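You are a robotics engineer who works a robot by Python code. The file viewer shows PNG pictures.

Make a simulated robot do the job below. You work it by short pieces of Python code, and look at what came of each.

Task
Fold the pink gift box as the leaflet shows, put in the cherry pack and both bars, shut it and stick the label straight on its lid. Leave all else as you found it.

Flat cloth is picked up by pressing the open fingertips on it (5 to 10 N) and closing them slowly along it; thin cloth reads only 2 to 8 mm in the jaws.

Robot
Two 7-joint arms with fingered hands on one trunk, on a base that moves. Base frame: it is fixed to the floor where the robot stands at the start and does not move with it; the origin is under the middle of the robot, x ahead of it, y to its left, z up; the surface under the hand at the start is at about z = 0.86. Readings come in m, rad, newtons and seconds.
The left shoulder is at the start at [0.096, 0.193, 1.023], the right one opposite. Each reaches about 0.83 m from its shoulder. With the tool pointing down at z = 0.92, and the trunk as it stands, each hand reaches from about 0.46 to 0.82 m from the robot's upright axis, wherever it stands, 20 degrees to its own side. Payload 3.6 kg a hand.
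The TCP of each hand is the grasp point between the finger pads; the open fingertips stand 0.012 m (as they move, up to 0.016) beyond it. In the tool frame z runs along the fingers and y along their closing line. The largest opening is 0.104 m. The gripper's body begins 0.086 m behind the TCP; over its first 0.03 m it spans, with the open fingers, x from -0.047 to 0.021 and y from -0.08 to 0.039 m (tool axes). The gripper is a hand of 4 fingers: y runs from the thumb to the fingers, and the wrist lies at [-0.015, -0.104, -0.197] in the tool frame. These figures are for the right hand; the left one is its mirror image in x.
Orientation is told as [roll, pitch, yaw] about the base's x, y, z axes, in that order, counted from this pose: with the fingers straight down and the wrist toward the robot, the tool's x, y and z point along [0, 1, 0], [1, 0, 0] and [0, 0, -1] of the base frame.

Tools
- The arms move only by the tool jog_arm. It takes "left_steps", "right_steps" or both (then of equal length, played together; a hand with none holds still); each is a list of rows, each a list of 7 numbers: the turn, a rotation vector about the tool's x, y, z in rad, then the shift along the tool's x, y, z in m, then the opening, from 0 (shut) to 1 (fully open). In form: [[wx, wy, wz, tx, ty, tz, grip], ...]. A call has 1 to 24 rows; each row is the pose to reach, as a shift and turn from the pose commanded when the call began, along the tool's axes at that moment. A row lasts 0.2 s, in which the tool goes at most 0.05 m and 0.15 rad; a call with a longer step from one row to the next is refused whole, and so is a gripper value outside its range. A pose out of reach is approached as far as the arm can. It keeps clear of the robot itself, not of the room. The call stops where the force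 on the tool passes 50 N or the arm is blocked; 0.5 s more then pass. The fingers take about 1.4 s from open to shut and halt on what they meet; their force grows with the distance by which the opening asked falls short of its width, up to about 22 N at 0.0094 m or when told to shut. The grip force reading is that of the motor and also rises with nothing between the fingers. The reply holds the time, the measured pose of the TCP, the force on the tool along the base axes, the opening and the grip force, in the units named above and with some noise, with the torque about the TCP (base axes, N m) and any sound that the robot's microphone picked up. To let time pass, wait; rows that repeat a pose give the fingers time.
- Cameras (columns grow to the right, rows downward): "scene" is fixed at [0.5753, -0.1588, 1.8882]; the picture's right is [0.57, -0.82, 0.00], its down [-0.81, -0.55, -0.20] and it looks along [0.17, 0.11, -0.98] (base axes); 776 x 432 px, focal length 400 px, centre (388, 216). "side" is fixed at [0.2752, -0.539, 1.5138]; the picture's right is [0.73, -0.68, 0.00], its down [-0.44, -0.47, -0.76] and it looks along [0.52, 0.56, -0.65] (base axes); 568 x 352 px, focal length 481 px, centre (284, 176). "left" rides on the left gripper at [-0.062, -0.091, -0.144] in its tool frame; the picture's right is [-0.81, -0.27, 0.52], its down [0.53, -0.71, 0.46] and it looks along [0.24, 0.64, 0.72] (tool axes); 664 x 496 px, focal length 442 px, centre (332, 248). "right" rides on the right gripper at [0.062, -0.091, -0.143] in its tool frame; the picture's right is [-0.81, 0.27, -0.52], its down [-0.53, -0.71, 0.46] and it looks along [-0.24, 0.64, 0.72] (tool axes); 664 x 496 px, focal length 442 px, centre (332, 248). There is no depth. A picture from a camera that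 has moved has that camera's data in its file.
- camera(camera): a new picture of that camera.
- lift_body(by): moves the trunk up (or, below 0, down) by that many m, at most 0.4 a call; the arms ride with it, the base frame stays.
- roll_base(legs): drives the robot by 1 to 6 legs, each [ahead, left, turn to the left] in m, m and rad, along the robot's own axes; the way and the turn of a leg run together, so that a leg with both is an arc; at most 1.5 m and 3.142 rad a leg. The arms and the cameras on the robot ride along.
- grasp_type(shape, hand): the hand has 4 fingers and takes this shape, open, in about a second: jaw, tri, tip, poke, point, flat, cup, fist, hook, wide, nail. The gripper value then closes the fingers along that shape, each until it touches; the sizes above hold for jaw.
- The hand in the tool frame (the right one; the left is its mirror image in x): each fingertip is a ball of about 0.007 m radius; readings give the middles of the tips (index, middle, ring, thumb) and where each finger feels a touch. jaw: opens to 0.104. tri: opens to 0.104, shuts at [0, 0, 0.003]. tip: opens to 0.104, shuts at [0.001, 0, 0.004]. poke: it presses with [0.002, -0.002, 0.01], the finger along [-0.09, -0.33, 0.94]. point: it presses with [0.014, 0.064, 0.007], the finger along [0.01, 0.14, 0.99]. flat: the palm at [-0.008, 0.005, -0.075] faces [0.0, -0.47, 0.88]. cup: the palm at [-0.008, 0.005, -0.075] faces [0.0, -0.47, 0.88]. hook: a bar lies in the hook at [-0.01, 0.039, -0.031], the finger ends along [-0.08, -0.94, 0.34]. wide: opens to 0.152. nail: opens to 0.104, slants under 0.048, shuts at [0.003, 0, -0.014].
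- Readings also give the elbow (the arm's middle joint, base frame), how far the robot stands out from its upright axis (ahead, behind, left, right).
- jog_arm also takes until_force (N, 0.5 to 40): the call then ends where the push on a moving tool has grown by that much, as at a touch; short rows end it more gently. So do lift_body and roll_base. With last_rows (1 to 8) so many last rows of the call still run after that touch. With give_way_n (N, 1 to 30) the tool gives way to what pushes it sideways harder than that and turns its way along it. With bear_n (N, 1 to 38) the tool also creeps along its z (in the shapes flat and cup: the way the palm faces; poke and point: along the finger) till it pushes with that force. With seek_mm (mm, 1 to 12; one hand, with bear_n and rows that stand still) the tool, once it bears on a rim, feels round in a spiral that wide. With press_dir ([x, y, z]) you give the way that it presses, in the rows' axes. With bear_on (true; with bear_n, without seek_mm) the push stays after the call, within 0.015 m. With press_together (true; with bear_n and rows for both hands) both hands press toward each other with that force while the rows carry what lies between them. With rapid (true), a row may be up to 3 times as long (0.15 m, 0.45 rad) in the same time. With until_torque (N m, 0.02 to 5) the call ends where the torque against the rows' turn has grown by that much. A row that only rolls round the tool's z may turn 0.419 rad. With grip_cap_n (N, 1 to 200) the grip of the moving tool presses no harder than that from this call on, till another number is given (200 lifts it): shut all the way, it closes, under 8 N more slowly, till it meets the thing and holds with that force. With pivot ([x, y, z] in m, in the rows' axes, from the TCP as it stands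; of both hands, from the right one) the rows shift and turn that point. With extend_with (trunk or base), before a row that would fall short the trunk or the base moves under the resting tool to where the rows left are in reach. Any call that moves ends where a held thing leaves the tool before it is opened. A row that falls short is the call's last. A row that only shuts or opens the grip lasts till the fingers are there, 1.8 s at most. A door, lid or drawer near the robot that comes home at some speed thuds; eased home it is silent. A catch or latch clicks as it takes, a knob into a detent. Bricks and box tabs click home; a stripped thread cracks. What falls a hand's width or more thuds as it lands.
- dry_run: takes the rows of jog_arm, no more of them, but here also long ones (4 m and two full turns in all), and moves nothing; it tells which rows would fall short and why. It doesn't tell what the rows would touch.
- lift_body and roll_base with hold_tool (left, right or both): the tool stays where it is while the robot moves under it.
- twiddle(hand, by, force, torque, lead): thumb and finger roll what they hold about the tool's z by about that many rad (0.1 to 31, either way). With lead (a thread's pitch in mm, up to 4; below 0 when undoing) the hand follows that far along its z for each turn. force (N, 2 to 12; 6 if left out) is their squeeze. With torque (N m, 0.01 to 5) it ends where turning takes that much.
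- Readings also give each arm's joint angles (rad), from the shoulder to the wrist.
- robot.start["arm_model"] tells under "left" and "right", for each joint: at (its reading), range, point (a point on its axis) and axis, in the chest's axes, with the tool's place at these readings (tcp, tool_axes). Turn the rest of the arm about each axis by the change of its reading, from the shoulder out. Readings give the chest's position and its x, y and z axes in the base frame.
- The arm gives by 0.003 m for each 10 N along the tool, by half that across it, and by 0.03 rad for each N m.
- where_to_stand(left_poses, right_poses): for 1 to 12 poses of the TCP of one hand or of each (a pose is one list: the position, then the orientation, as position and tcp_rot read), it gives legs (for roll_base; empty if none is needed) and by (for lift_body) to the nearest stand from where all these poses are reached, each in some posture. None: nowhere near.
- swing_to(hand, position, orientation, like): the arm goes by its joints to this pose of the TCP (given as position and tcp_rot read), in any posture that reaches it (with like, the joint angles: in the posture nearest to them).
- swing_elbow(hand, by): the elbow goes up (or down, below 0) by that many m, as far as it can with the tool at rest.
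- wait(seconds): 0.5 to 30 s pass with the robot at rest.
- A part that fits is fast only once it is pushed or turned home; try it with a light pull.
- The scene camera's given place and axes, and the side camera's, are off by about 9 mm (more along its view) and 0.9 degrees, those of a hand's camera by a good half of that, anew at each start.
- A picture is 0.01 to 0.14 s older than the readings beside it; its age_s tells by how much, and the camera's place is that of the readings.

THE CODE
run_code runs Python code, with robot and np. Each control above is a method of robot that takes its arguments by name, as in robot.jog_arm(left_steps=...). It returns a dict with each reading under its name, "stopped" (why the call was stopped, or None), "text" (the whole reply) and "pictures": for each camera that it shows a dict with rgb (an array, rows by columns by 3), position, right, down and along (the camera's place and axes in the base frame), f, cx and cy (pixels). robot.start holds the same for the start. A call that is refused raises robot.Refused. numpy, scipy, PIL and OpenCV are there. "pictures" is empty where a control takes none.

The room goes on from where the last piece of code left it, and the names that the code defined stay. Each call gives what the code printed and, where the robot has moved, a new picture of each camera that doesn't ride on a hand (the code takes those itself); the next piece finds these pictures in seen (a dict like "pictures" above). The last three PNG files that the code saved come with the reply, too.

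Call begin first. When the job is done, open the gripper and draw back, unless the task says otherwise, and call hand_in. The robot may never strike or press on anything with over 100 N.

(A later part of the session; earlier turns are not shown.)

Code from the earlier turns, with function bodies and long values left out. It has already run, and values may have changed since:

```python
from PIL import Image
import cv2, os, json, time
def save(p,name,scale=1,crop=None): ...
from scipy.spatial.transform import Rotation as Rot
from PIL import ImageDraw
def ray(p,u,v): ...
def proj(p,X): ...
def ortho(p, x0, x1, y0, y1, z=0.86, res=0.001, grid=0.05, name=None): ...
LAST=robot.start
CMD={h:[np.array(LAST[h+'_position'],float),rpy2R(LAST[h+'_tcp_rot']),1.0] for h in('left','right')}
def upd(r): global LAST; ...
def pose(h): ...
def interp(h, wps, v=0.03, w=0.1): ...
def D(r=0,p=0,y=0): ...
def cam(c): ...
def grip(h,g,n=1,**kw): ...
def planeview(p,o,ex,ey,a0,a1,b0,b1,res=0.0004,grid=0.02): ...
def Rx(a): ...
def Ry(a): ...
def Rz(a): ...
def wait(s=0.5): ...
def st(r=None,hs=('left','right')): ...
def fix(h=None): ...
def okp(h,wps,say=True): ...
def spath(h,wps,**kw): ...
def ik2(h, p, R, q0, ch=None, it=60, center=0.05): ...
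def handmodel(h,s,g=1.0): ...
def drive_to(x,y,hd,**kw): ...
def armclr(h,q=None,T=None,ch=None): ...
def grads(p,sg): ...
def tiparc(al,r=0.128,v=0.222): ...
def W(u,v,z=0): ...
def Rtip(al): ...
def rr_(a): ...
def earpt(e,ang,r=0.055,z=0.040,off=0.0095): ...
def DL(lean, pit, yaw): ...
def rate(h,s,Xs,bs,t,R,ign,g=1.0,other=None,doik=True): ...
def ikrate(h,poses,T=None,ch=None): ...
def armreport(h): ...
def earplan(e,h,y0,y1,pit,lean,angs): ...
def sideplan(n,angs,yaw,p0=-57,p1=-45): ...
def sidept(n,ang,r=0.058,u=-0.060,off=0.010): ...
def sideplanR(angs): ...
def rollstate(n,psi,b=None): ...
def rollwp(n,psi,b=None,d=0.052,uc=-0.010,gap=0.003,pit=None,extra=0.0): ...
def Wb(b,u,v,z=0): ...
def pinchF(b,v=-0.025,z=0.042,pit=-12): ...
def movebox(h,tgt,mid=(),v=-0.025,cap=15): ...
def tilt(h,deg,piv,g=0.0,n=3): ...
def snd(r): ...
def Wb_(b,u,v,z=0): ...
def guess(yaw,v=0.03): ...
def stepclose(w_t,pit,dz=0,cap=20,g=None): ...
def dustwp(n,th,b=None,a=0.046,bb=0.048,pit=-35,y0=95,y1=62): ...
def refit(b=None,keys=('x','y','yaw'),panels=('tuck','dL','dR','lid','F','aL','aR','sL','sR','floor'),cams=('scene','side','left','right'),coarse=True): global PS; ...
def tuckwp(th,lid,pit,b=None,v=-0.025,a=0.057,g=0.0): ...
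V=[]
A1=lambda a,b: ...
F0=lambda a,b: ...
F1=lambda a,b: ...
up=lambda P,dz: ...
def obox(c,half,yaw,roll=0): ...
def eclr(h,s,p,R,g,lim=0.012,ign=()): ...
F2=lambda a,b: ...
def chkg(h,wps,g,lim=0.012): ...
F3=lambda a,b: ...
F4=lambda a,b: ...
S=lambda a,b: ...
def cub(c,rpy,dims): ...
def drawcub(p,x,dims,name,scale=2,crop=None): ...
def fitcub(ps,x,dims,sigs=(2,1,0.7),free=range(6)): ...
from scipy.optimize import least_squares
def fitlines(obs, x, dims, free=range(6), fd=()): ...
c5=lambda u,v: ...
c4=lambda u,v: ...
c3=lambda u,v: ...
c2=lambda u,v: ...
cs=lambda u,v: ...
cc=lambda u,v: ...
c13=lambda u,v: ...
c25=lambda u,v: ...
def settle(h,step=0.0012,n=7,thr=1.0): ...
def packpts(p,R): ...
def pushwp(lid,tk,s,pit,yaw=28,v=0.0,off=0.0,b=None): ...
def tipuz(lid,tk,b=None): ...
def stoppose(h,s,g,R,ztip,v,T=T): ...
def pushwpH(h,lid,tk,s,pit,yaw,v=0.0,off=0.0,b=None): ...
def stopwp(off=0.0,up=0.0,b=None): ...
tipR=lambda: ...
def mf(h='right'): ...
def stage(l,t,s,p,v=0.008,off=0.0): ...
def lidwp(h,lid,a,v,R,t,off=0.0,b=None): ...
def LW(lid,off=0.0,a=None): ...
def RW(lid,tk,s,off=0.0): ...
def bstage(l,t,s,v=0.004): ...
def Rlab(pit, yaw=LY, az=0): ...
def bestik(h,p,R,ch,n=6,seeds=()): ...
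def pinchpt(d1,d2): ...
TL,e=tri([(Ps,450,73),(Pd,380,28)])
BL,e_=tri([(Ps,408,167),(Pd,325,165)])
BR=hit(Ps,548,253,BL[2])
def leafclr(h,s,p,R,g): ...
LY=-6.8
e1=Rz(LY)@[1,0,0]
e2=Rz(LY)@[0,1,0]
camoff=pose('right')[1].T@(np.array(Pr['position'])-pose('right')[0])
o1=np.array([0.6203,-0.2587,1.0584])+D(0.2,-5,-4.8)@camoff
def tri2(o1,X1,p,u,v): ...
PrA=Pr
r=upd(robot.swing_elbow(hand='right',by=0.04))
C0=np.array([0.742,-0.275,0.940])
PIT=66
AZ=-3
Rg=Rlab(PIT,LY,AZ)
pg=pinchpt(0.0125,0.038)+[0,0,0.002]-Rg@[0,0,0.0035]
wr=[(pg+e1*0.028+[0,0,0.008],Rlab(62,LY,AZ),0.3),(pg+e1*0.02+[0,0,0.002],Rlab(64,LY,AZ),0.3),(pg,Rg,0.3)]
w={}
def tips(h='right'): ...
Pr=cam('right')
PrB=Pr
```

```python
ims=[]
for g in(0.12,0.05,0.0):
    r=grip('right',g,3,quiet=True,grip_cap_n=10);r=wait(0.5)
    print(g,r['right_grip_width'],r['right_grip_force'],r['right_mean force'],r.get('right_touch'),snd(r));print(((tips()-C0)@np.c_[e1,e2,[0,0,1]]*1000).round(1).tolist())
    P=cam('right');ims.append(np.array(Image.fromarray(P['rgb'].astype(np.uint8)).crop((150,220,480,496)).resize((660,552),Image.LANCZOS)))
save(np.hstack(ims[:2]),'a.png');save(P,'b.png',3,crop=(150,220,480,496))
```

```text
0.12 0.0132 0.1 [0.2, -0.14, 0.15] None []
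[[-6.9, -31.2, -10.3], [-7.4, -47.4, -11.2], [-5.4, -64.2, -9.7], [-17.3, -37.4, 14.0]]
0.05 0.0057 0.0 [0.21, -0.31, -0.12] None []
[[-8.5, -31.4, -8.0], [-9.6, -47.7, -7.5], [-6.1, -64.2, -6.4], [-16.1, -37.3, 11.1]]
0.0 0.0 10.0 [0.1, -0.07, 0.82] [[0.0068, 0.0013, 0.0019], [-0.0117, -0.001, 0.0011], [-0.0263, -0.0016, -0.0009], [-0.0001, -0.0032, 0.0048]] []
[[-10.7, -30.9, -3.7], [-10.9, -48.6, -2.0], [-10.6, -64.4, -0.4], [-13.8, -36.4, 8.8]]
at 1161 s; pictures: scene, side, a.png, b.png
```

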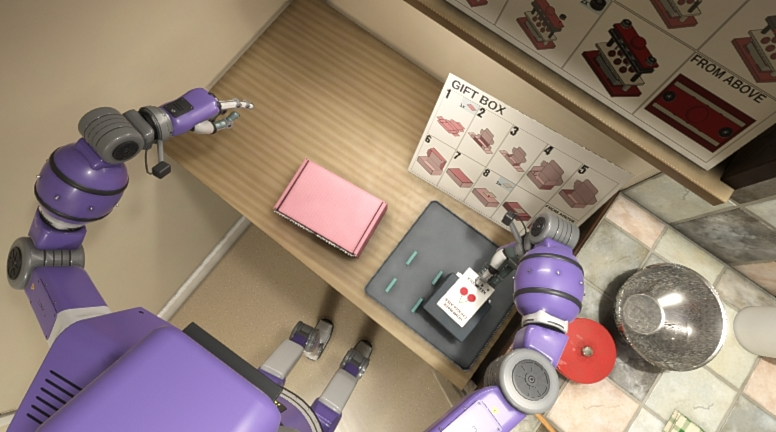

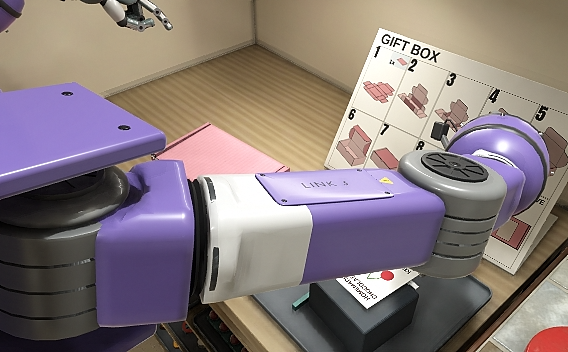

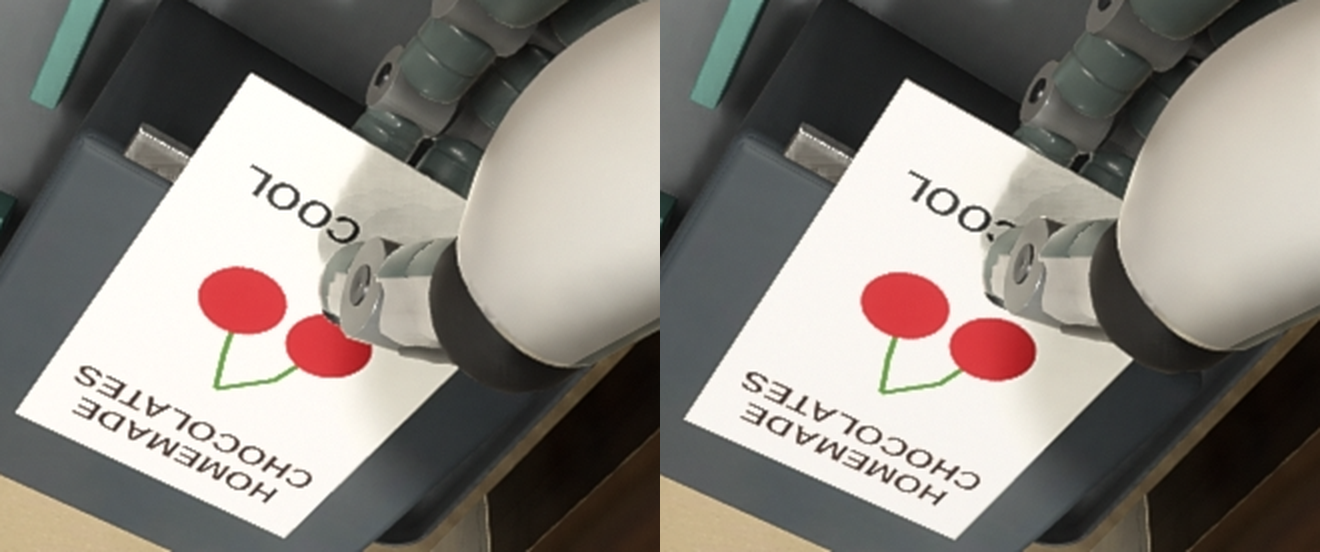

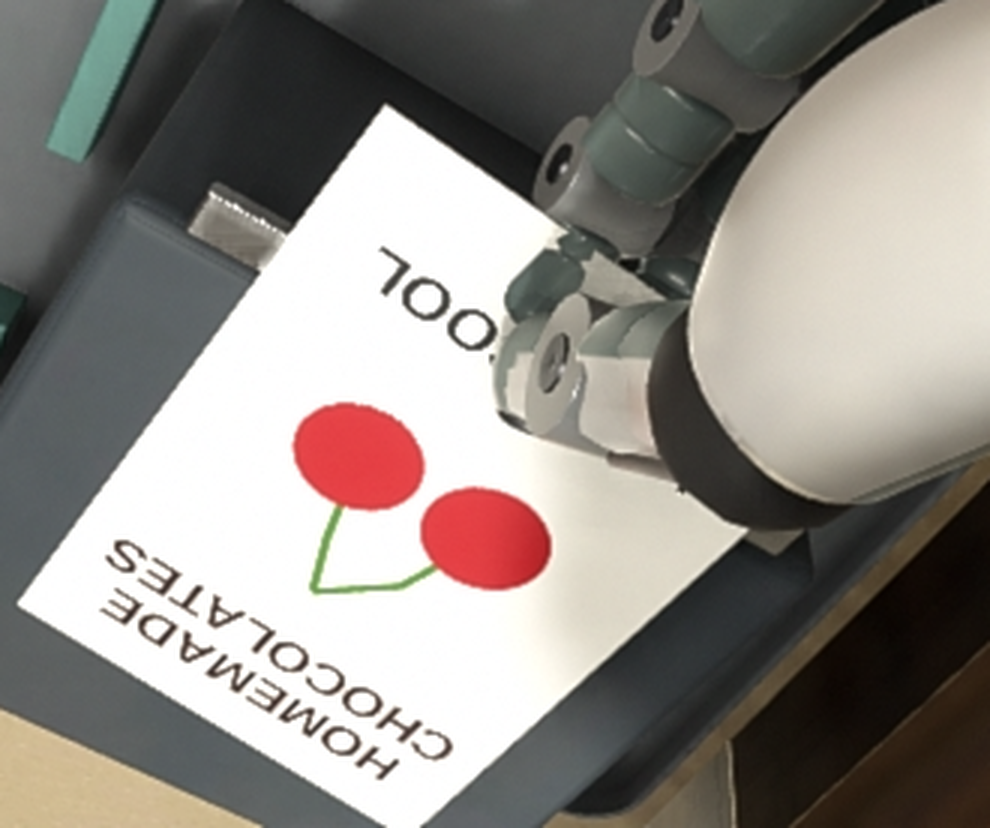

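```python
ims=[];pg0=CMD['right'][0].copy()
for a in(5,11,18,25):
    dp=e1*(0.101*(np.cos(np.radians(a))-1))+[0,0,0.101*np.sin(np.radians(a))]
    r=spath('right',[(pg0+dp,Rg,0.0)],v=0.004,quiet=True);s_=snd(r);r=wait(0.5)
    print(a,r['right_grip_width'],r['right_grip_force'],r['right_mean force'],r.get('right_touch'),s_,LAST['right_fingertips'])
    P=cam('right');ims.append(np.array(Image.fromarray(P['rgb'].astype(np.uint8)).crop((120,220,480,496)).resize((720,552),Image.LANCZOS)))
    if abs(r['right_mean force'][2])>4: break
save(np.vstack([np.hstack(ims[:2]),np.hstack(ims[2:4])]) if len(ims)==4 else np.hstack(ims),'a.png')
```

```text
5 0.0 9.4 [0.29, -0.17, 0.2] [[0.0071, 0.0008, 0.0024], [-0.0099, -0.0023, 0.0026], [-0.0271, -0.0047, -0.0014], [-0.0004, -0.0025, 0.0042]] [] [[0.0058, 0.006, 0.0041], [-0.0109, 0.0041, 0.0045], [-0.0277, 0.001, -0.0001], [-0.0008, -0.0075, 0.0031]]
11 0.0 9.1 [0.23, -0.35, 0.42] [[0.0057, 0.0013, 0.0032], [-0.0098, -0.0022, 0.0022], [-0.0263, -0.0033, -0.0017], [-0.0008, -0.0007, 0.0042]] [] [[0.0062, 0.0053, 0.0045], [-0.0109, 0.0041, 0.0045], [-0.0277, 0.001, -0.0001], [0.0002, -0.006, 0.002]]
18 0.0 9.8 [0.06, -0.24, -0.18] [[0.0057, 0.0012, 0.0025], [-0.0101, -0.0015, 0.003], [-0.0266, -0.0041, -0.0011], [-0.0014, -0.0013, 0.003]] [] [[0.0062, 0.0053, 0.0045], [-0.0109, 0.0041, 0.0045], [-0.0277, 0.001, -0.0001], [0.0002, -0.006, 0.002]]
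25 0.0 10.2 [0.19, -0.14, 0.21] [[0.007, 0.0001, 0.003], [-0.0087, -0.0023, 0.0033], [-0.0267, -0.0049, -0.0003], [-0.0005, -0.0018, 0.0027]] [] [[0.0071, 0.0048, 0.0044], [-0.0099, 0.0038, 0.0041], [-0.0283, 0.0, 0.0], [-0.0004, -0.0064, 0.0034]]
at 1167 s; pictures: scene, side, a.png
```

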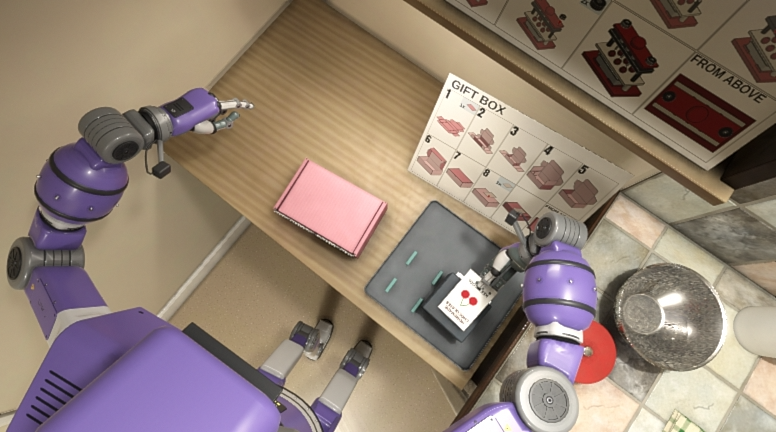

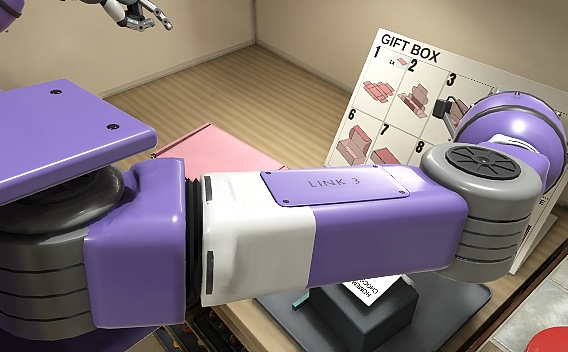

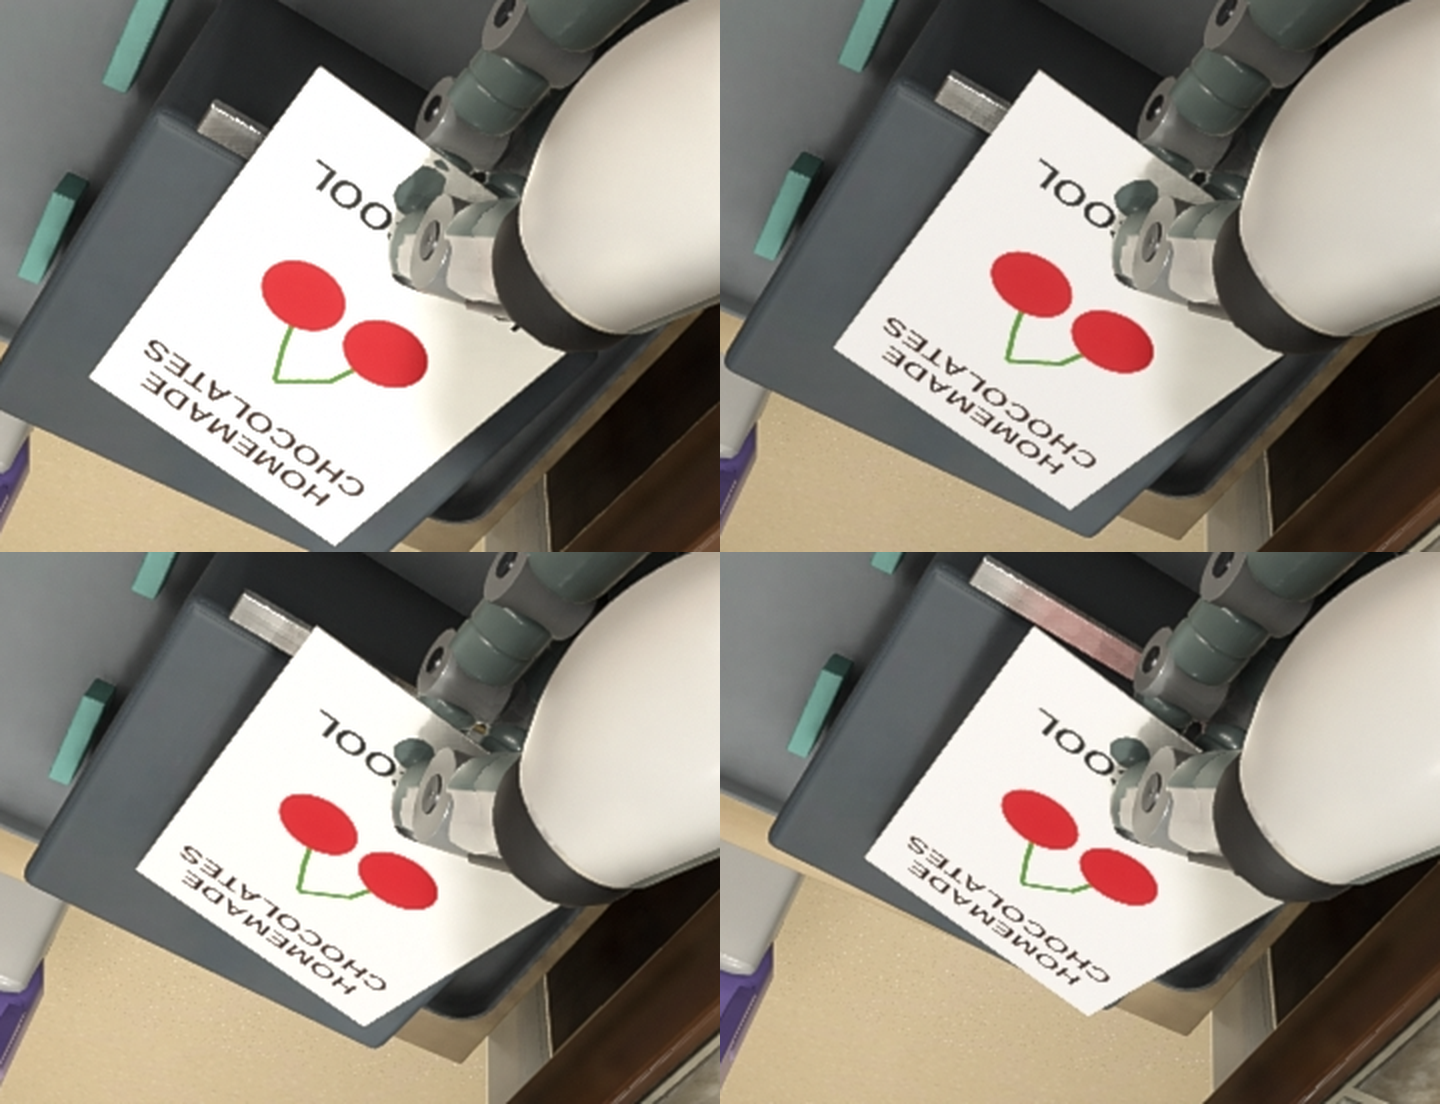

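```python
r=spath('right',[(CMD['right'][0]+[0,0,0.02],Rg,0.0)],v=0.005);wait(0.5)
from scipy.ndimage import map_coordinates,gaussian_filter
LL,LWd=0.1147,0.0765
CH=[]
def labpts(x,dims=None):
    # label frame: origin centre, X toward the gripped (KEEP COOL) end, Y left when it lay on the dispenser, Z up
    L_,W_=dims or (LL,LWd)
    P=[];Nn=[];E=[]
    for t in np.linspace(-0.46,0.46,24):
        P+=[(t*L_,W_/2),(t*L_,-W_/2),(L_/2,t*W_),(-L_/2,t*W_)];Nn+=[(0,1),(0,-1),(1,0),(-1,0)];E+=[0,1,2,3]
    for c in CH:
        for a in np.linspace(0,2*np.pi,14,endpoint=False):
            P.append((c[0]+c[2]*np.cos(a),c[1]+c[2]*np.sin(a)));Nn.append((-np.cos(a),-np.sin(a)));E.append(4)
    R=Rz(x[5])@Ry(x[4])@Rx(x[3]);P=np.array(P);Nn=np.array(Nn,float)
    return np.array(x[:3])+P@R[:,:2].T,Nn@R[:,:2].T,np.array(E)
def labcorn(x):
    R=Rz(x[5])@Ry(x[4])@Rx(x[3]);return np.array(x[:3])+np.array([[1,1],[1,-1],[-1,-1],[-1,1]])*[LL/2,LWd/2]@R[:,:2].T
def edgeobs(p,x,rad,thr=12):
    X,Nn,E=labpts(x);uv=proj(p,X);Rl=Rz(x[5])@Ry(x[4])@Rx(x[3]);Tn=np.cross(Rl[:,2],Nn)
    t=proj(p,X+0.001*Tn)-uv;t/=np.linalg.norm(t,axis=1,keepdims=True);n=np.c_[t[:,1],-t[:,0]];n*=np.sign(((proj(p,X+0.001*Nn)-uv)*n).sum(1))[:,None]
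    im=gaussian_filter(p['rgb'][...,1].astype(float),0.6);ss=np.arange(-rad-2,rad+2.01,0.25);o=[]
    H,Wd=im.shape
    for i in range(len(X)):
        q=uv[i]+ss[:,None]*n[i]-0.5
        if q.min()<1 or q[:,0].max()>Wd-2 or q[:,1].max()>H-2: continue
        v=map_coordinates(im,[q[:,1],q[:,0]],order=1);gd=v[:-4]-v[4:];sm=ss[2:-2];k=gd.argmax()
        if gd[k]<thr or abs(sm[k])>rad or v[max(0,k-4)]<130: continue
        lo=max(0,k-5);hi=k+6;w=np.clip(gd[lo:hi]-0.4*gd[k],0,None);s0=(w*sm[lo:hi]).sum()/w.sum()
        o.append((i,uv[i]+s0*n[i],n[i]))
    return o
def fitlabel(ps,x,free=range(6),rads=(5,3,1.5),prior=None):
    x=np.array(x,float);free=list(free)
    for rad in rads:
        O=[edgeobs(p,x,rad) for p in ps]
        def f(y):
            xx=x.copy();xx[free]=y;X,_,_=labpts(xx);r=[]
            for p,o in zip(ps,O):
                if not o: continue
                uv=proj(p,X[[a[0] for a in o]]);r+=list(((uv-np.array([a[1] for a in o]))*np.array([a[2] for a in o])).sum(1))
            if prior: r+=list(prior(xx))
            return np.array(r)
        s=least_squares(f,x[free],x_scale=np.array([.001,.001,.001,1,1,1])[free],loss='cauchy',f_scale=0.5);x[free]=s.x
    return x,[len(o) for o in O],round(float(np.median(np.abs(s.fun))),2)
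def drawlab(p,x,name=None,scale=2,crop=None,extra=()):
    im=Image.fromarray(p['rgb'].astype(np.uint8));crop=crop or(0,0,im.width,im.height);im=im.crop(crop);im=im.resize((int(im.width*scale),int(im.height*scale)),Image.BICUBIC);d=ImageDraw.Draw(im,'RGBA')
    for c in (proj(p,labpts(x)[0])-crop[:2])*scale: d.ellipse([c[0]-1,c[1]-1,c[0]+1,c[1]+1],fill=(0,0,255))
    for Q in extra:
        uv=(proj(p,Q)-crop[:2])*scale;d.line([tuple(a) for a in np.r_[uv,uv[:1]]],fill=(0,200,0,200))
    if name: im.save(name)
    return im
x0=np.r_[C0-e1*LL/2-e2*LWd/2,0,0,LY]
xd,n,res=fitlabel([PrB,PrA],x0,free=(0,1,2,5));print(xd.round(4),n,res)
# cherries on the flat label
Rl=Rz(xd[5]);im=np.array(planeview(PrB,xd[:3],Rl[:,0],Rl[:,1],-0.07,0.07,-0.05,0.05,0.00025,0)).astype(int)
imA=np.array(planeview(PrA,xd[:3],Rl[:,0],Rl[:,1],-0.07,0.07,-0.05,0.05,0.00025,0)).astype(int)
m=((imA[...,0]-imA[...,1])>70).astype(np.uint8);k,lab,stt,cen=cv2.connectedComponentsWithStats(m)
for i in range(1,k):
    if stt[i,4]>1500: CH.append((cen[i,0]*0.00025-0.07,cen[i,1]*0.00025-0.05,np.sqrt(stt[i,4]/np.pi)*0.00025))
print(np.round(CH,4))
drawlab(PrB,xd,'a.png',3,(150,220,480,496))
Pr=cam('right');save(Pr,'b.png',3,crop=(150,220,480,496));st(hs=['right'])
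```

```text
R p [ 0.7209 -0.3121  1.0054] rpy [ 2.6 65.9 -6.9] F [-0.6, 0.5, 0.6] w 0.0 gf 9.6 elb [ 0.58 -0.44  1.24]
    ['right_touch: [[0.0078, 0.0004, 0.0029], [-0.0089, -0.0021, 0.0032], [-0.0274, -0.0048, -0.0002], [-0.0009, -0.0013, 0.003]]', 'stops so far: 2']
[ 0.6813 -0.306   0.9422  0.      0.     -7.0069] [76, 69] 0.36
[[ 0.0073 -0.0107  0.0096]
 [ 0.0074  0.0116  0.0097]]
R p [ 0.7209 -0.3121  1.0054] rpy [ 2.8 65.8 -6.9] F [0.2, -0.3, -0.2] w 0.0 gf 9.5 elb [ 0.58 -0.44  1.24]
    ['left_mean force: [0.48, 0.09, 0.18]', 'right_mean force: [-0.09, -0.32, -0.08]', 'right_touch: [[0.0071, 0.0004, 0.0035], [-0.009, -0.0013, 0.0031], [-0.0279, -0.005, -0.0001], [-0.0009, -0.0005, 0.0022]]', 'stops so far: 2']
at 1169 s; pictures: scene, side, a.png, b.png
```

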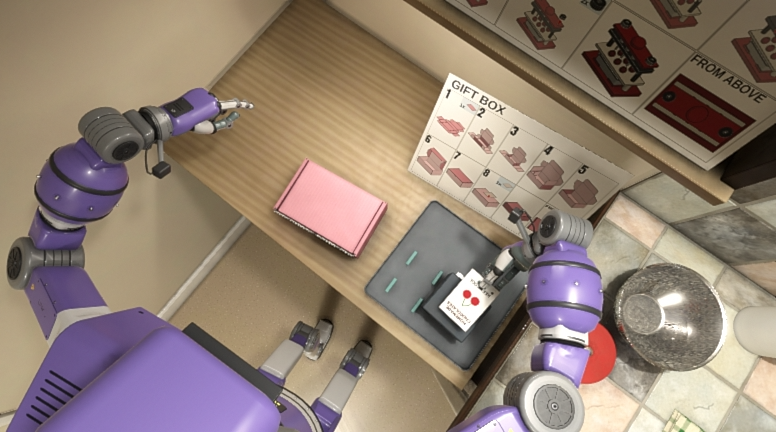

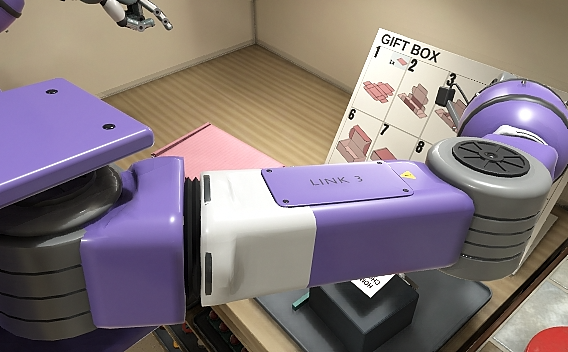

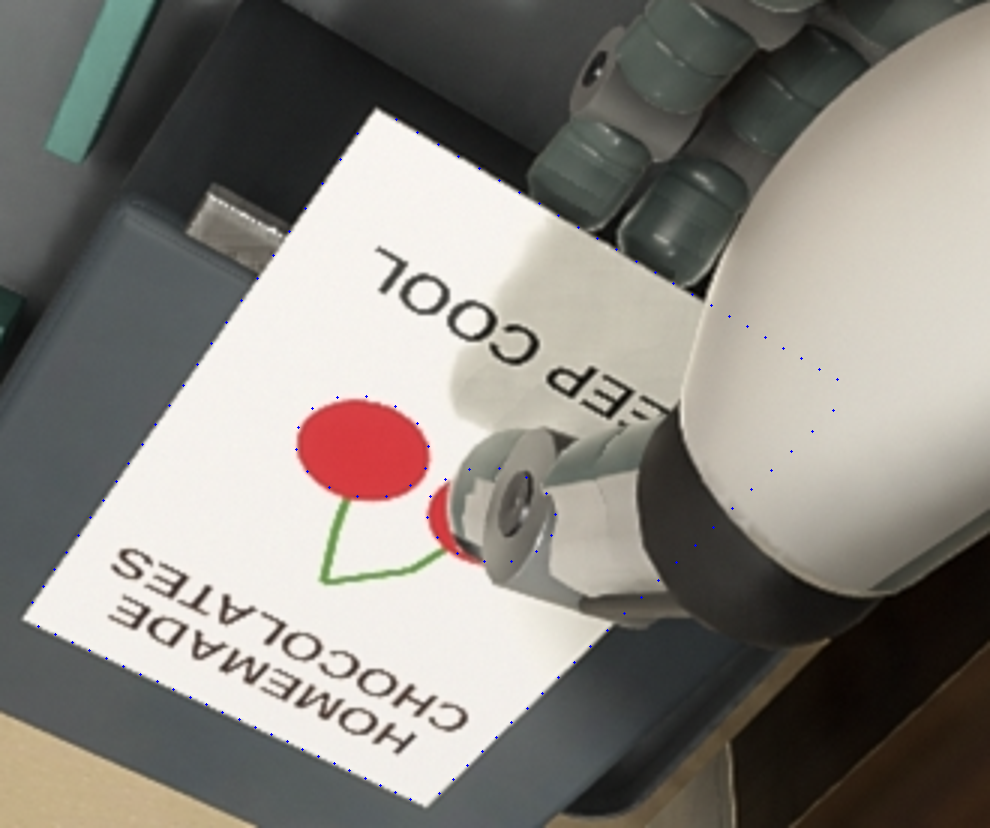

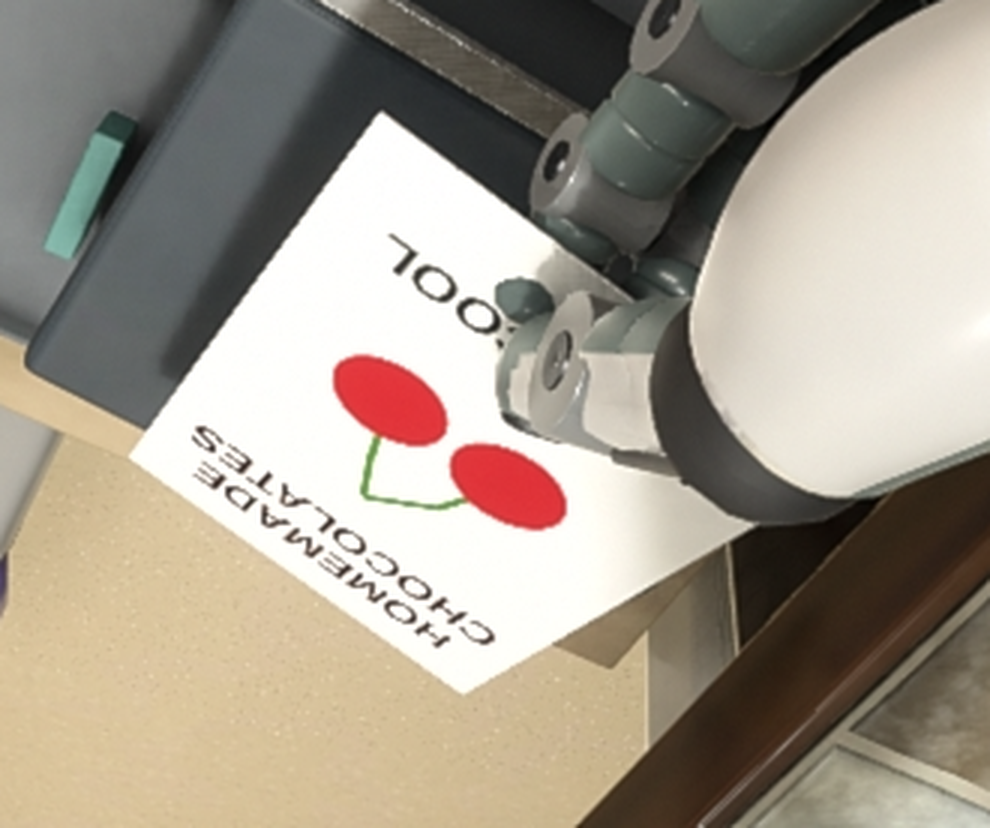

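```python
def labinit(p,obs,x):
    def f(y):
        R=Rz(y[5])@Ry(y[4])@Rx(y[3]);return np.concatenate([proj(p,y[:3]+R[:,:2]@a)-b for a,b in obs])
    s=least_squares(f,x,x_scale=[.001]*3+[1]*3);return s.x,np.abs(s.fun).max()
c=lambda u,v:np.array([150+u/3,220+v/3])
obs=[((LL/2,LWd/2),c(382,111)),((-LL/2,LWd/2),c(130,457)),((-LL/2,-LWd/2),c(465,694)),(CH[1][:2],c(390,399)),(CH[0][:2],c(509,486))]
x1,e=labinit(Pr,obs,np.r_[pose('right')[0]+[-0.04,0,-0.018],-8,-22,-7]);print(x1.round(4),e)
x1,n,res=fitlabel([Pr],x1,rads=(2.5,1.5));print(x1.round(4),n,res)
def inhand(x,h='right'):
    p,R=pose(h);return R.T@(np.array(x[:3])-p),R.T@Rz(x[5])@Ry(x[4])@Rx(x[3])
def fromhand(LH,p=None,R=None):
    if p is None: p,R=pose('right')
    e=Rot.from_matrix(R@LH[1]).as_euler('xyz',degrees=True);return np.r_[p+R@LH[0],e]
LH=inhand(x1);print(LH[0].round(4),LH[1].round(3))
print('touches in label frame',((np.array(LAST['right_touch'])-LH[0])@LH[1]*1000).round(1))
print('tips in label frame',((np.array(LAST['right_fingertips'])-LH[0])@LH[1]*1000).round(1))
drawlab(Pr,x1,'a.png',3,(150,220,480,496))
N,C,Rr=handmodel('right','jaw',0.0);Y=(C-LH[0])@LH[1]
for i in range(len(N)):
    if Y[i,2]<0 and N[i][:3] in('idx','mid','rin'): print(N[i],(Y[i]*1000).round(0),round(Rr[i]*1000,1))
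```

```text
[  0.6764  -0.3078   0.9941 -10.2843 -18.0609  -5.4006] 0.367501505465043
[  0.6759  -0.3076   0.9936 -10.2162 -17.7898  -5.4653] [108] 0.11
[-0.0031 -0.0078  0.046 ] [[ 0.071  0.982  0.175]
 [ 0.111  0.166 -0.98 ]
 [-0.991  0.089 -0.097]]
touches in label frame [[ 43.8   7.6  -2.1]
 [ 42.8  -8.5  -3.2]
 [ 44.2 -28.   -2.6]
 [ 44.4  -0.5  -2.5]]
tips in label frame [[ 43.3   8.4  -6.5]
 [ 42.3  -8.5  -8.5]
 [ 44.7 -27.5  -7.6]
 [ 42.9  -0.9   2.9]]
idx0 [127.   4. -22.] 9.0
idx0 [119.   4. -21.] 8.9
idx0 [111.   5. -20.] 8.8
idx0 [103.   5. -19.] 8.8
idx0 [ 95.   6. -18.] 8.7
idx0 [ 87.   6. -17.] 8.6
idx1 [ 79.   6. -16.] 8.5
idx1 [ 70.   7. -15.] 8.2
idx1 [ 62.   7. -13.] 7.8
idx2 [ 53.   8. -12.] 7.5
idxT [44.  8. -9.] 7.0
mid0 [125. -13. -24.] 9.0
mid0 [118. -12. -26.] 8.9
mid0 [111. -11. -27.] 8.8
mid0 [103. -10. -28.] 8.8
mid0 [ 96. -10. -29.] 8.7
mid0 [ 88.  -9. -31.] 8.6
mid1 [ 81.  -8. -32.] 8.5
mid1 [ 75.  -8. -28.] 8.2
mid1 [ 68.  -8. -25.] 8.0
mid1 [ 62.  -9. -22.] 7.8
mid2 [ 55.  -9. -18.] 7.5
mid2 [ 49.  -9. -15.] 7.2
midT [ 43.  -9. -12.] 7.0
ring0 [127. -30. -27.] 9.0
ring0 [119. -29. -26.] 8.9
ring0 [111. -29. -25.] 8.8
ring0 [103. -28. -25.] 8.8
ring0 [ 95. -28. -24.] 8.7
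ring0 [ 87. -28. -23.] 8.6
ring1 [ 79. -27. -22.] 8.5
ring1 [ 71. -27. -20.] 8.2
ring1 [ 62. -26. -19.] 7.8
ring2 [ 54. -26. -18.] 7.5
ringT [ 45. -26. -14.] 7.0
at 1169 s; pictures: a.png
```

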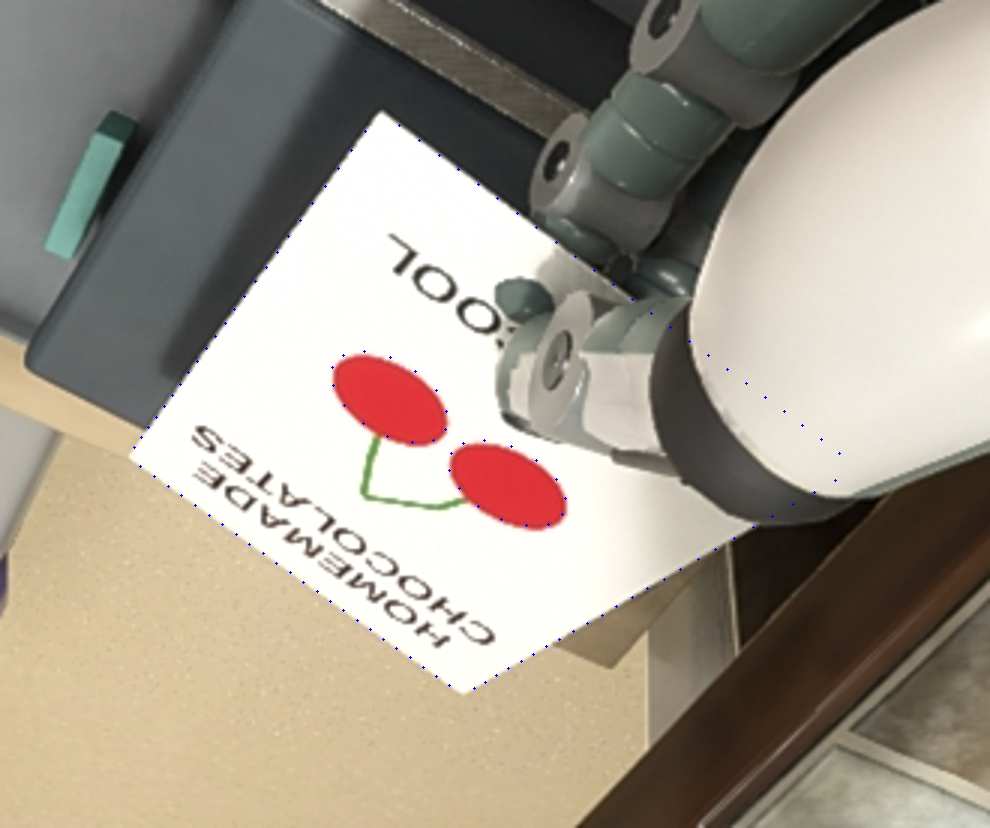

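```python
r=spath('right',[(CMD['right'][0]+[0.0,0,0.05],Rlab(60,LY,AZ),0.0)],v=0.012)
print(LAST['right_joint angles'])
drive_to(0.14,-0.06,0.0)
print(LAST['right_joint angles'],LAST.get('right_touch'))
Pr=cam('right');x1,n,res=fitlabel([Pr],fromhand(LH),rads=(4,2.5,1.5));LH2=inhand(x1);print(LH2[0].round(4),np.degrees(Rot.from_matrix(LH[1].T@LH2[1]).as_rotvec()).round(1),n,res)
WR=np.array([-0.015,-0.104,-0.197])
p,R,_=CMD['right'];w0=p+R@WR;print('wrist',w0)
yaw0=np.degrees(np.arctan2(R[1,0],R[0,0]))-90;print(yaw0)
def turnwps(ws):
    return [(np.array(w)-Rlab(pt,y,AZ)@WR,Rlab(pt,y,AZ),0.0) for w,pt,y in ws]
tw=turnwps([((0.69,-0.30,1.21),52,20),((0.66,-0.22,1.21),50,60),((0.63,-0.14,1.20),52,100),((0.58,-0.06,1.19),57,140),((0.52,0.02,1.19),64,183)])
print([t[0].round(3) for t in tw]);print(okp('right',tw))
q=np.array(LAST['right_joint angles'])
for p,R,_ in tw:
    q,err,mg,P=ik2('right',p,R,q);print(q.round(2),'%.3f %.2f'%(err,mg),P[3].round(2))
```

```text
R p [ 0.7196 -0.3101  1.0549] rpy [ 2.8 60.1 -6.6] F [0.4, 0.4, -0.7] w 0.0 gf 9.9 elb [ 0.57 -0.47  1.27]
    ['right_touch: [[0.006, 0.0008, 0.0028], [-0.0087, -0.0025, 0.0034], [-0.0268, -0.006, 0.0001], [-0.0006, -0.001, 0.0034]]', 'stops so far: 2']
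[1.766, 0.824, -1.59, 1.213, 1.827, -1.794, 0.693]
L p [0.602  0.3027 1.1102] rpy [ -0.1 -11.9 -14.4] F [0.0, 0.7, -0.6] w 0.0002 gf 0.1 elb [0.22 0.42 1.16]
R p [ 0.5709 -0.326   1.0549] rpy [  2.8  60.  -13.7] F [0.2, 0.2, 1.2] w 0.0 gf 10.1 elb [ 0.4  -0.46  1.27]
    ['left_mean force: [-0.32, -0.19, 0.02]', 'right_mean force: [0.02, 0.0, 0.17]', 'right_touch: [[0.0064, 0.0009, 0.0028], [-0.0089, -0.0017, 0.0034], [-0.0272, -0.0054, -0.0007], [-0.0012, -0.0013, 0.0032]]', 'stops so far: 2']
None [0.1405, -0.0625, 0.004] [0.597, 0.26, 0.551, 0.464] [ 0.1482 -0.0602  1.2863]
[1.766, 0.824, -1.59, 1.213, 1.827, -1.794, 0.693] [[0.0064, 0.0009, 0.0028], [-0.0089, -0.0017, 0.0034], [-0.0272, -0.0054, -0.0007], [-0.0012, -0.0013, 0.0032]]
[-0.0016 -0.0092  0.0461] [-0.  -0.1 -0.4] [94] 0.19
wrist [ 0.6795 -0.3778  1.243 ]
-16.12526106690521
[array([ 0.596, -0.307,  1.007]), array([ 0.596, -0.279,  1.004]), array([ 0.621, -0.233,  0.997]), array([ 0.646, -0.149,  0.996]), array([0.652, 0.002, 1.011])]
DRY right hand would fall short: row 5 (row 5: the arm is stretched; short by 0.116 m and 4.206 rad; another posture of the arm reaches the last pose; with extend_with the robot looks for a place from which the rows are in reach)
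False
[ 1.77  0.67 -1.72  1.2   1.69 -1.63  0.22] 0.000 0.37 [ 0.43 -0.42  1.26]
[ 1.82  0.6  -1.78  1.4   1.59 -1.58 -0.21] 0.000 0.42 [ 0.44 -0.4   1.27]
[ 1.82  0.46 -1.83  1.49  1.45 -1.54 -0.66] 0.000 0.47 [ 0.46 -0.36  1.27]
[ 1.81  0.31 -1.84  1.58  1.25 -1.48 -1.06] 0.000 0.52 [ 0.47 -0.32  1.27]
[ 1.77  0.12 -1.79  1.63  1.01 -1.37 -1.51] 0.000 0.52 [ 0.48 -0.26  1.26]
at 1173 s; pictures: scene, side
```

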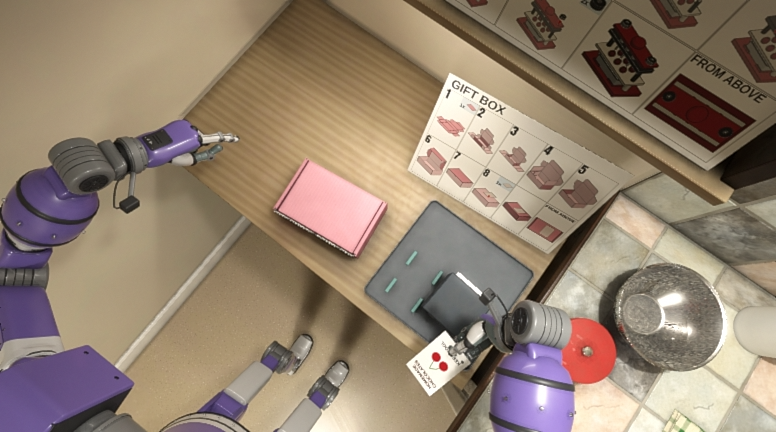

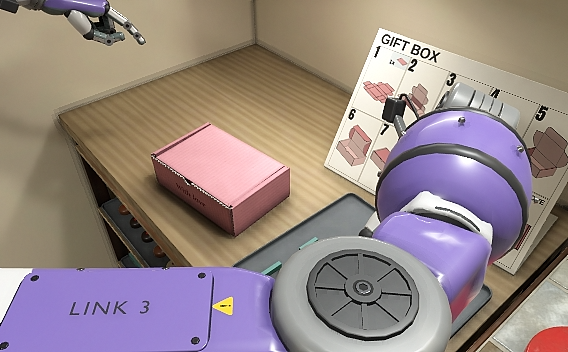

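```python
tw=turnwps([((0.68,-0.30,1.25),56,20),((0.66,-0.22,1.25),55,60),((0.63,-0.14,1.245),56,100),((0.57,-0.06,1.225),60,140),((0.50,0.035,1.195),65,183)])
for t in tw: print(t[0].round(3),labcorn(fromhand(LH,t[0],t[1]))[:,2].min().round(3))
PP=[]
for t in tw:
    r=spath('right',[t],v=0.025,w=0.09,quiet=True);print(pose('right')[0],LAST['right_joint angles'],LAST['right_elbow'],r['right_contact_force'],LAST.get('right_touch') is not None,snd(r));PP.append(cam('right'))
    if LAST.get('right_touch') is None: break
Pr=PP[-1];x1,n,res=fitlabel([Pr],fromhand(LH),rads=(4,2.5,1.5));LH2=inhand(x1);print(x1.round(4),LH2[0].round(4),np.degrees(Rot.from_matrix(LH[1].T@LH2[1]).as_rotvec()).round(1),n,res)
drawlab(Pr,x1,'a.png',1.5)
```

```text
[ 0.573 -0.312  1.054] 1.002
[ 0.588 -0.295  1.052] 0.999
[ 0.623 -0.247  1.049] 0.997
[ 0.644 -0.155  1.037] 0.991
[0.635 0.017 1.018] 0.981
[ 0.572  -0.3118  1.0525] [1.778, 0.716, -1.592, 1.295, 1.674, -1.822, 0.29] [0.4253, -0.4366, 1.2668] [-0.1, 0.4, -0.5] True []
[ 0.5865 -0.2932  1.0532] [1.819, 0.614, -1.646, 1.428, 1.543, -1.806, -0.192] [0.443, -0.4083, 1.2759] [0.0, -0.3, 0.2] True []
[ 0.625  -0.2458  1.0496] [1.827, 0.48, -1.688, 1.506, 1.398, -1.731, -0.681] [0.4598, -0.3697, 1.2775] [-0.1, -1.4, 0.0] True []
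[ 0.644  -0.1534  1.037 ] [1.841, 0.333, -1.763, 1.66, 1.227, -1.606, -1.049] [0.4744, -0.3289, 1.2791] [0.3, -0.2, 0.5] True []
[0.6336 0.0173 1.0185] [1.813, 0.065, -1.827, 1.667, 1.04, -1.377, -1.429] [0.4831, -0.2427, 1.2686] [0.3, -0.8, -1.1] True []
[   0.6771    0.0239    1.0059   -8.8754  -20.3445 -174.3426] [-0.0065 -0.0072  0.0447] [ 1.8 -1.7  0.9] [105] 0.12
at 1183 s; pictures: scene, side, a.png
```

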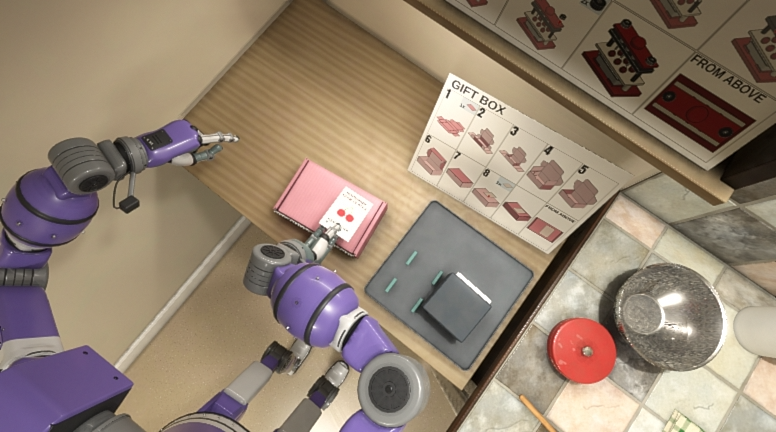

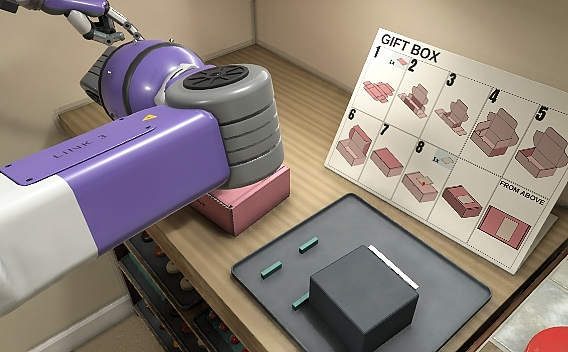

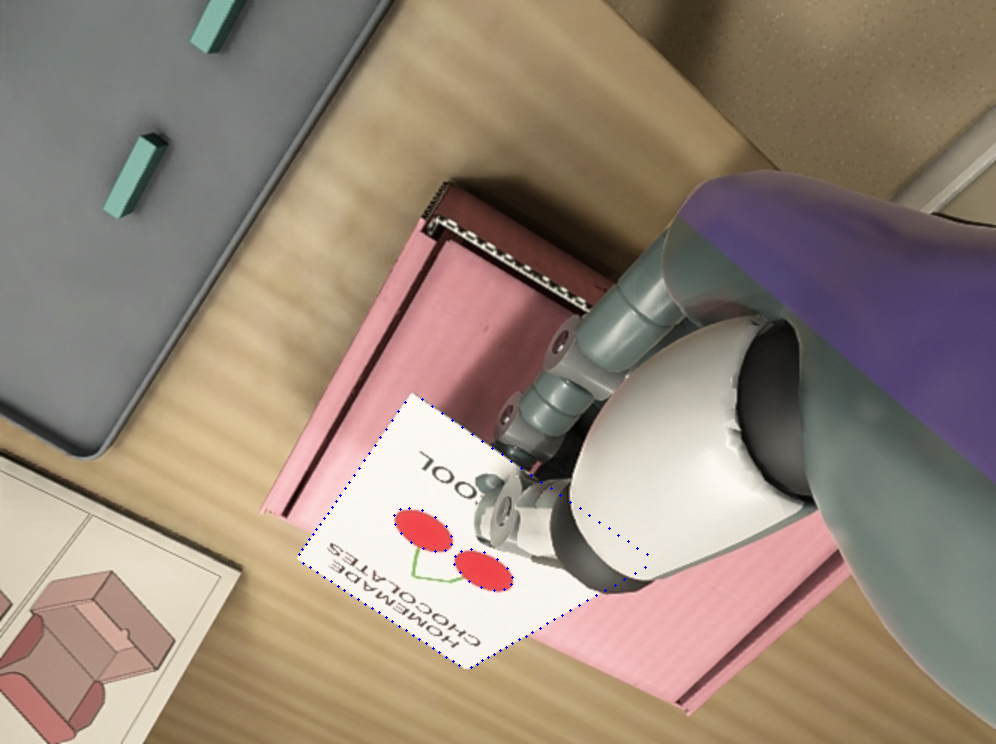

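```python
a=(BR-BL);La=np.linalg.norm(a);a/=La;b=TL-BL;b=b-a*(b@a);Lb=np.linalg.norm(b);b/=Lb
Xc=BL+a*(La*0.9)+b*0.06
best=[]
for i,p in enumerate([v if isinstance(v,dict) else v[0] for v in V]):
    if not isinstance(p,dict) or 'rgb' not in p: continue
    uv=proj(p,Xc);d=(Xc-p['position'])@p['along'];best.append((i,uv.round(0),round(d,2)))
print(best)
ok=[x for x in best if 40<x[1][0]<620 and 40<x[1][1]<450 and not(x[1][0]>380 and x[1][1]>130)]
ims=[]
for i,_,_ in sorted(ok,key=lambda x:x[2])[:2]:
    p=V[i] if isinstance(V[i],dict) else V[i][0]
    ims.append(np.array(planeview(p,BL,a,-b,0.17,0.44,-0.15,0.0,0.00025,0)))
ims.append(np.array(planeview(cam('side'),BL,a,-b,0.17,0.44,-0.15,0.0,0.00025,0)))
save(np.vstack(ims[:2]),'a.png');save(ims[-1],'b.png')
```

```text
[(0, array([463., 317.]), np.float64(0.54)), (1, array([382., 220.]), np.float64(0.43)), (2, array([536., 294.]), np.float64(0.38)), (3, array([457., 228.]), np.float64(0.48)), (4, array([544., 326.]), np.float64(0.46)), (5, array([673., 280.]), np.float64(0.35)), (6, array([533., 205.]), np.float64(0.45)), (7, array([595., 564.]), np.float64(0.34)), (8, array([502., 180.]), np.float64(0.48)), (9, array([512., 158.]), np.float64(0.5)), (10, array([1003., 1148.]), np.float64(0.17)), (11, array([1030., 1693.]), np.float64(0.11)), (12, array([ 704., 1460.]), np.float64(0.14)), (13, array([636., 232.]), np.float64(0.4)), (14, array([379., 241.]), np.float64(0.34)), (15, array([392., 129.]), np.float64(0.3))]
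at 1183 s; pictures: a.png, b.png
```

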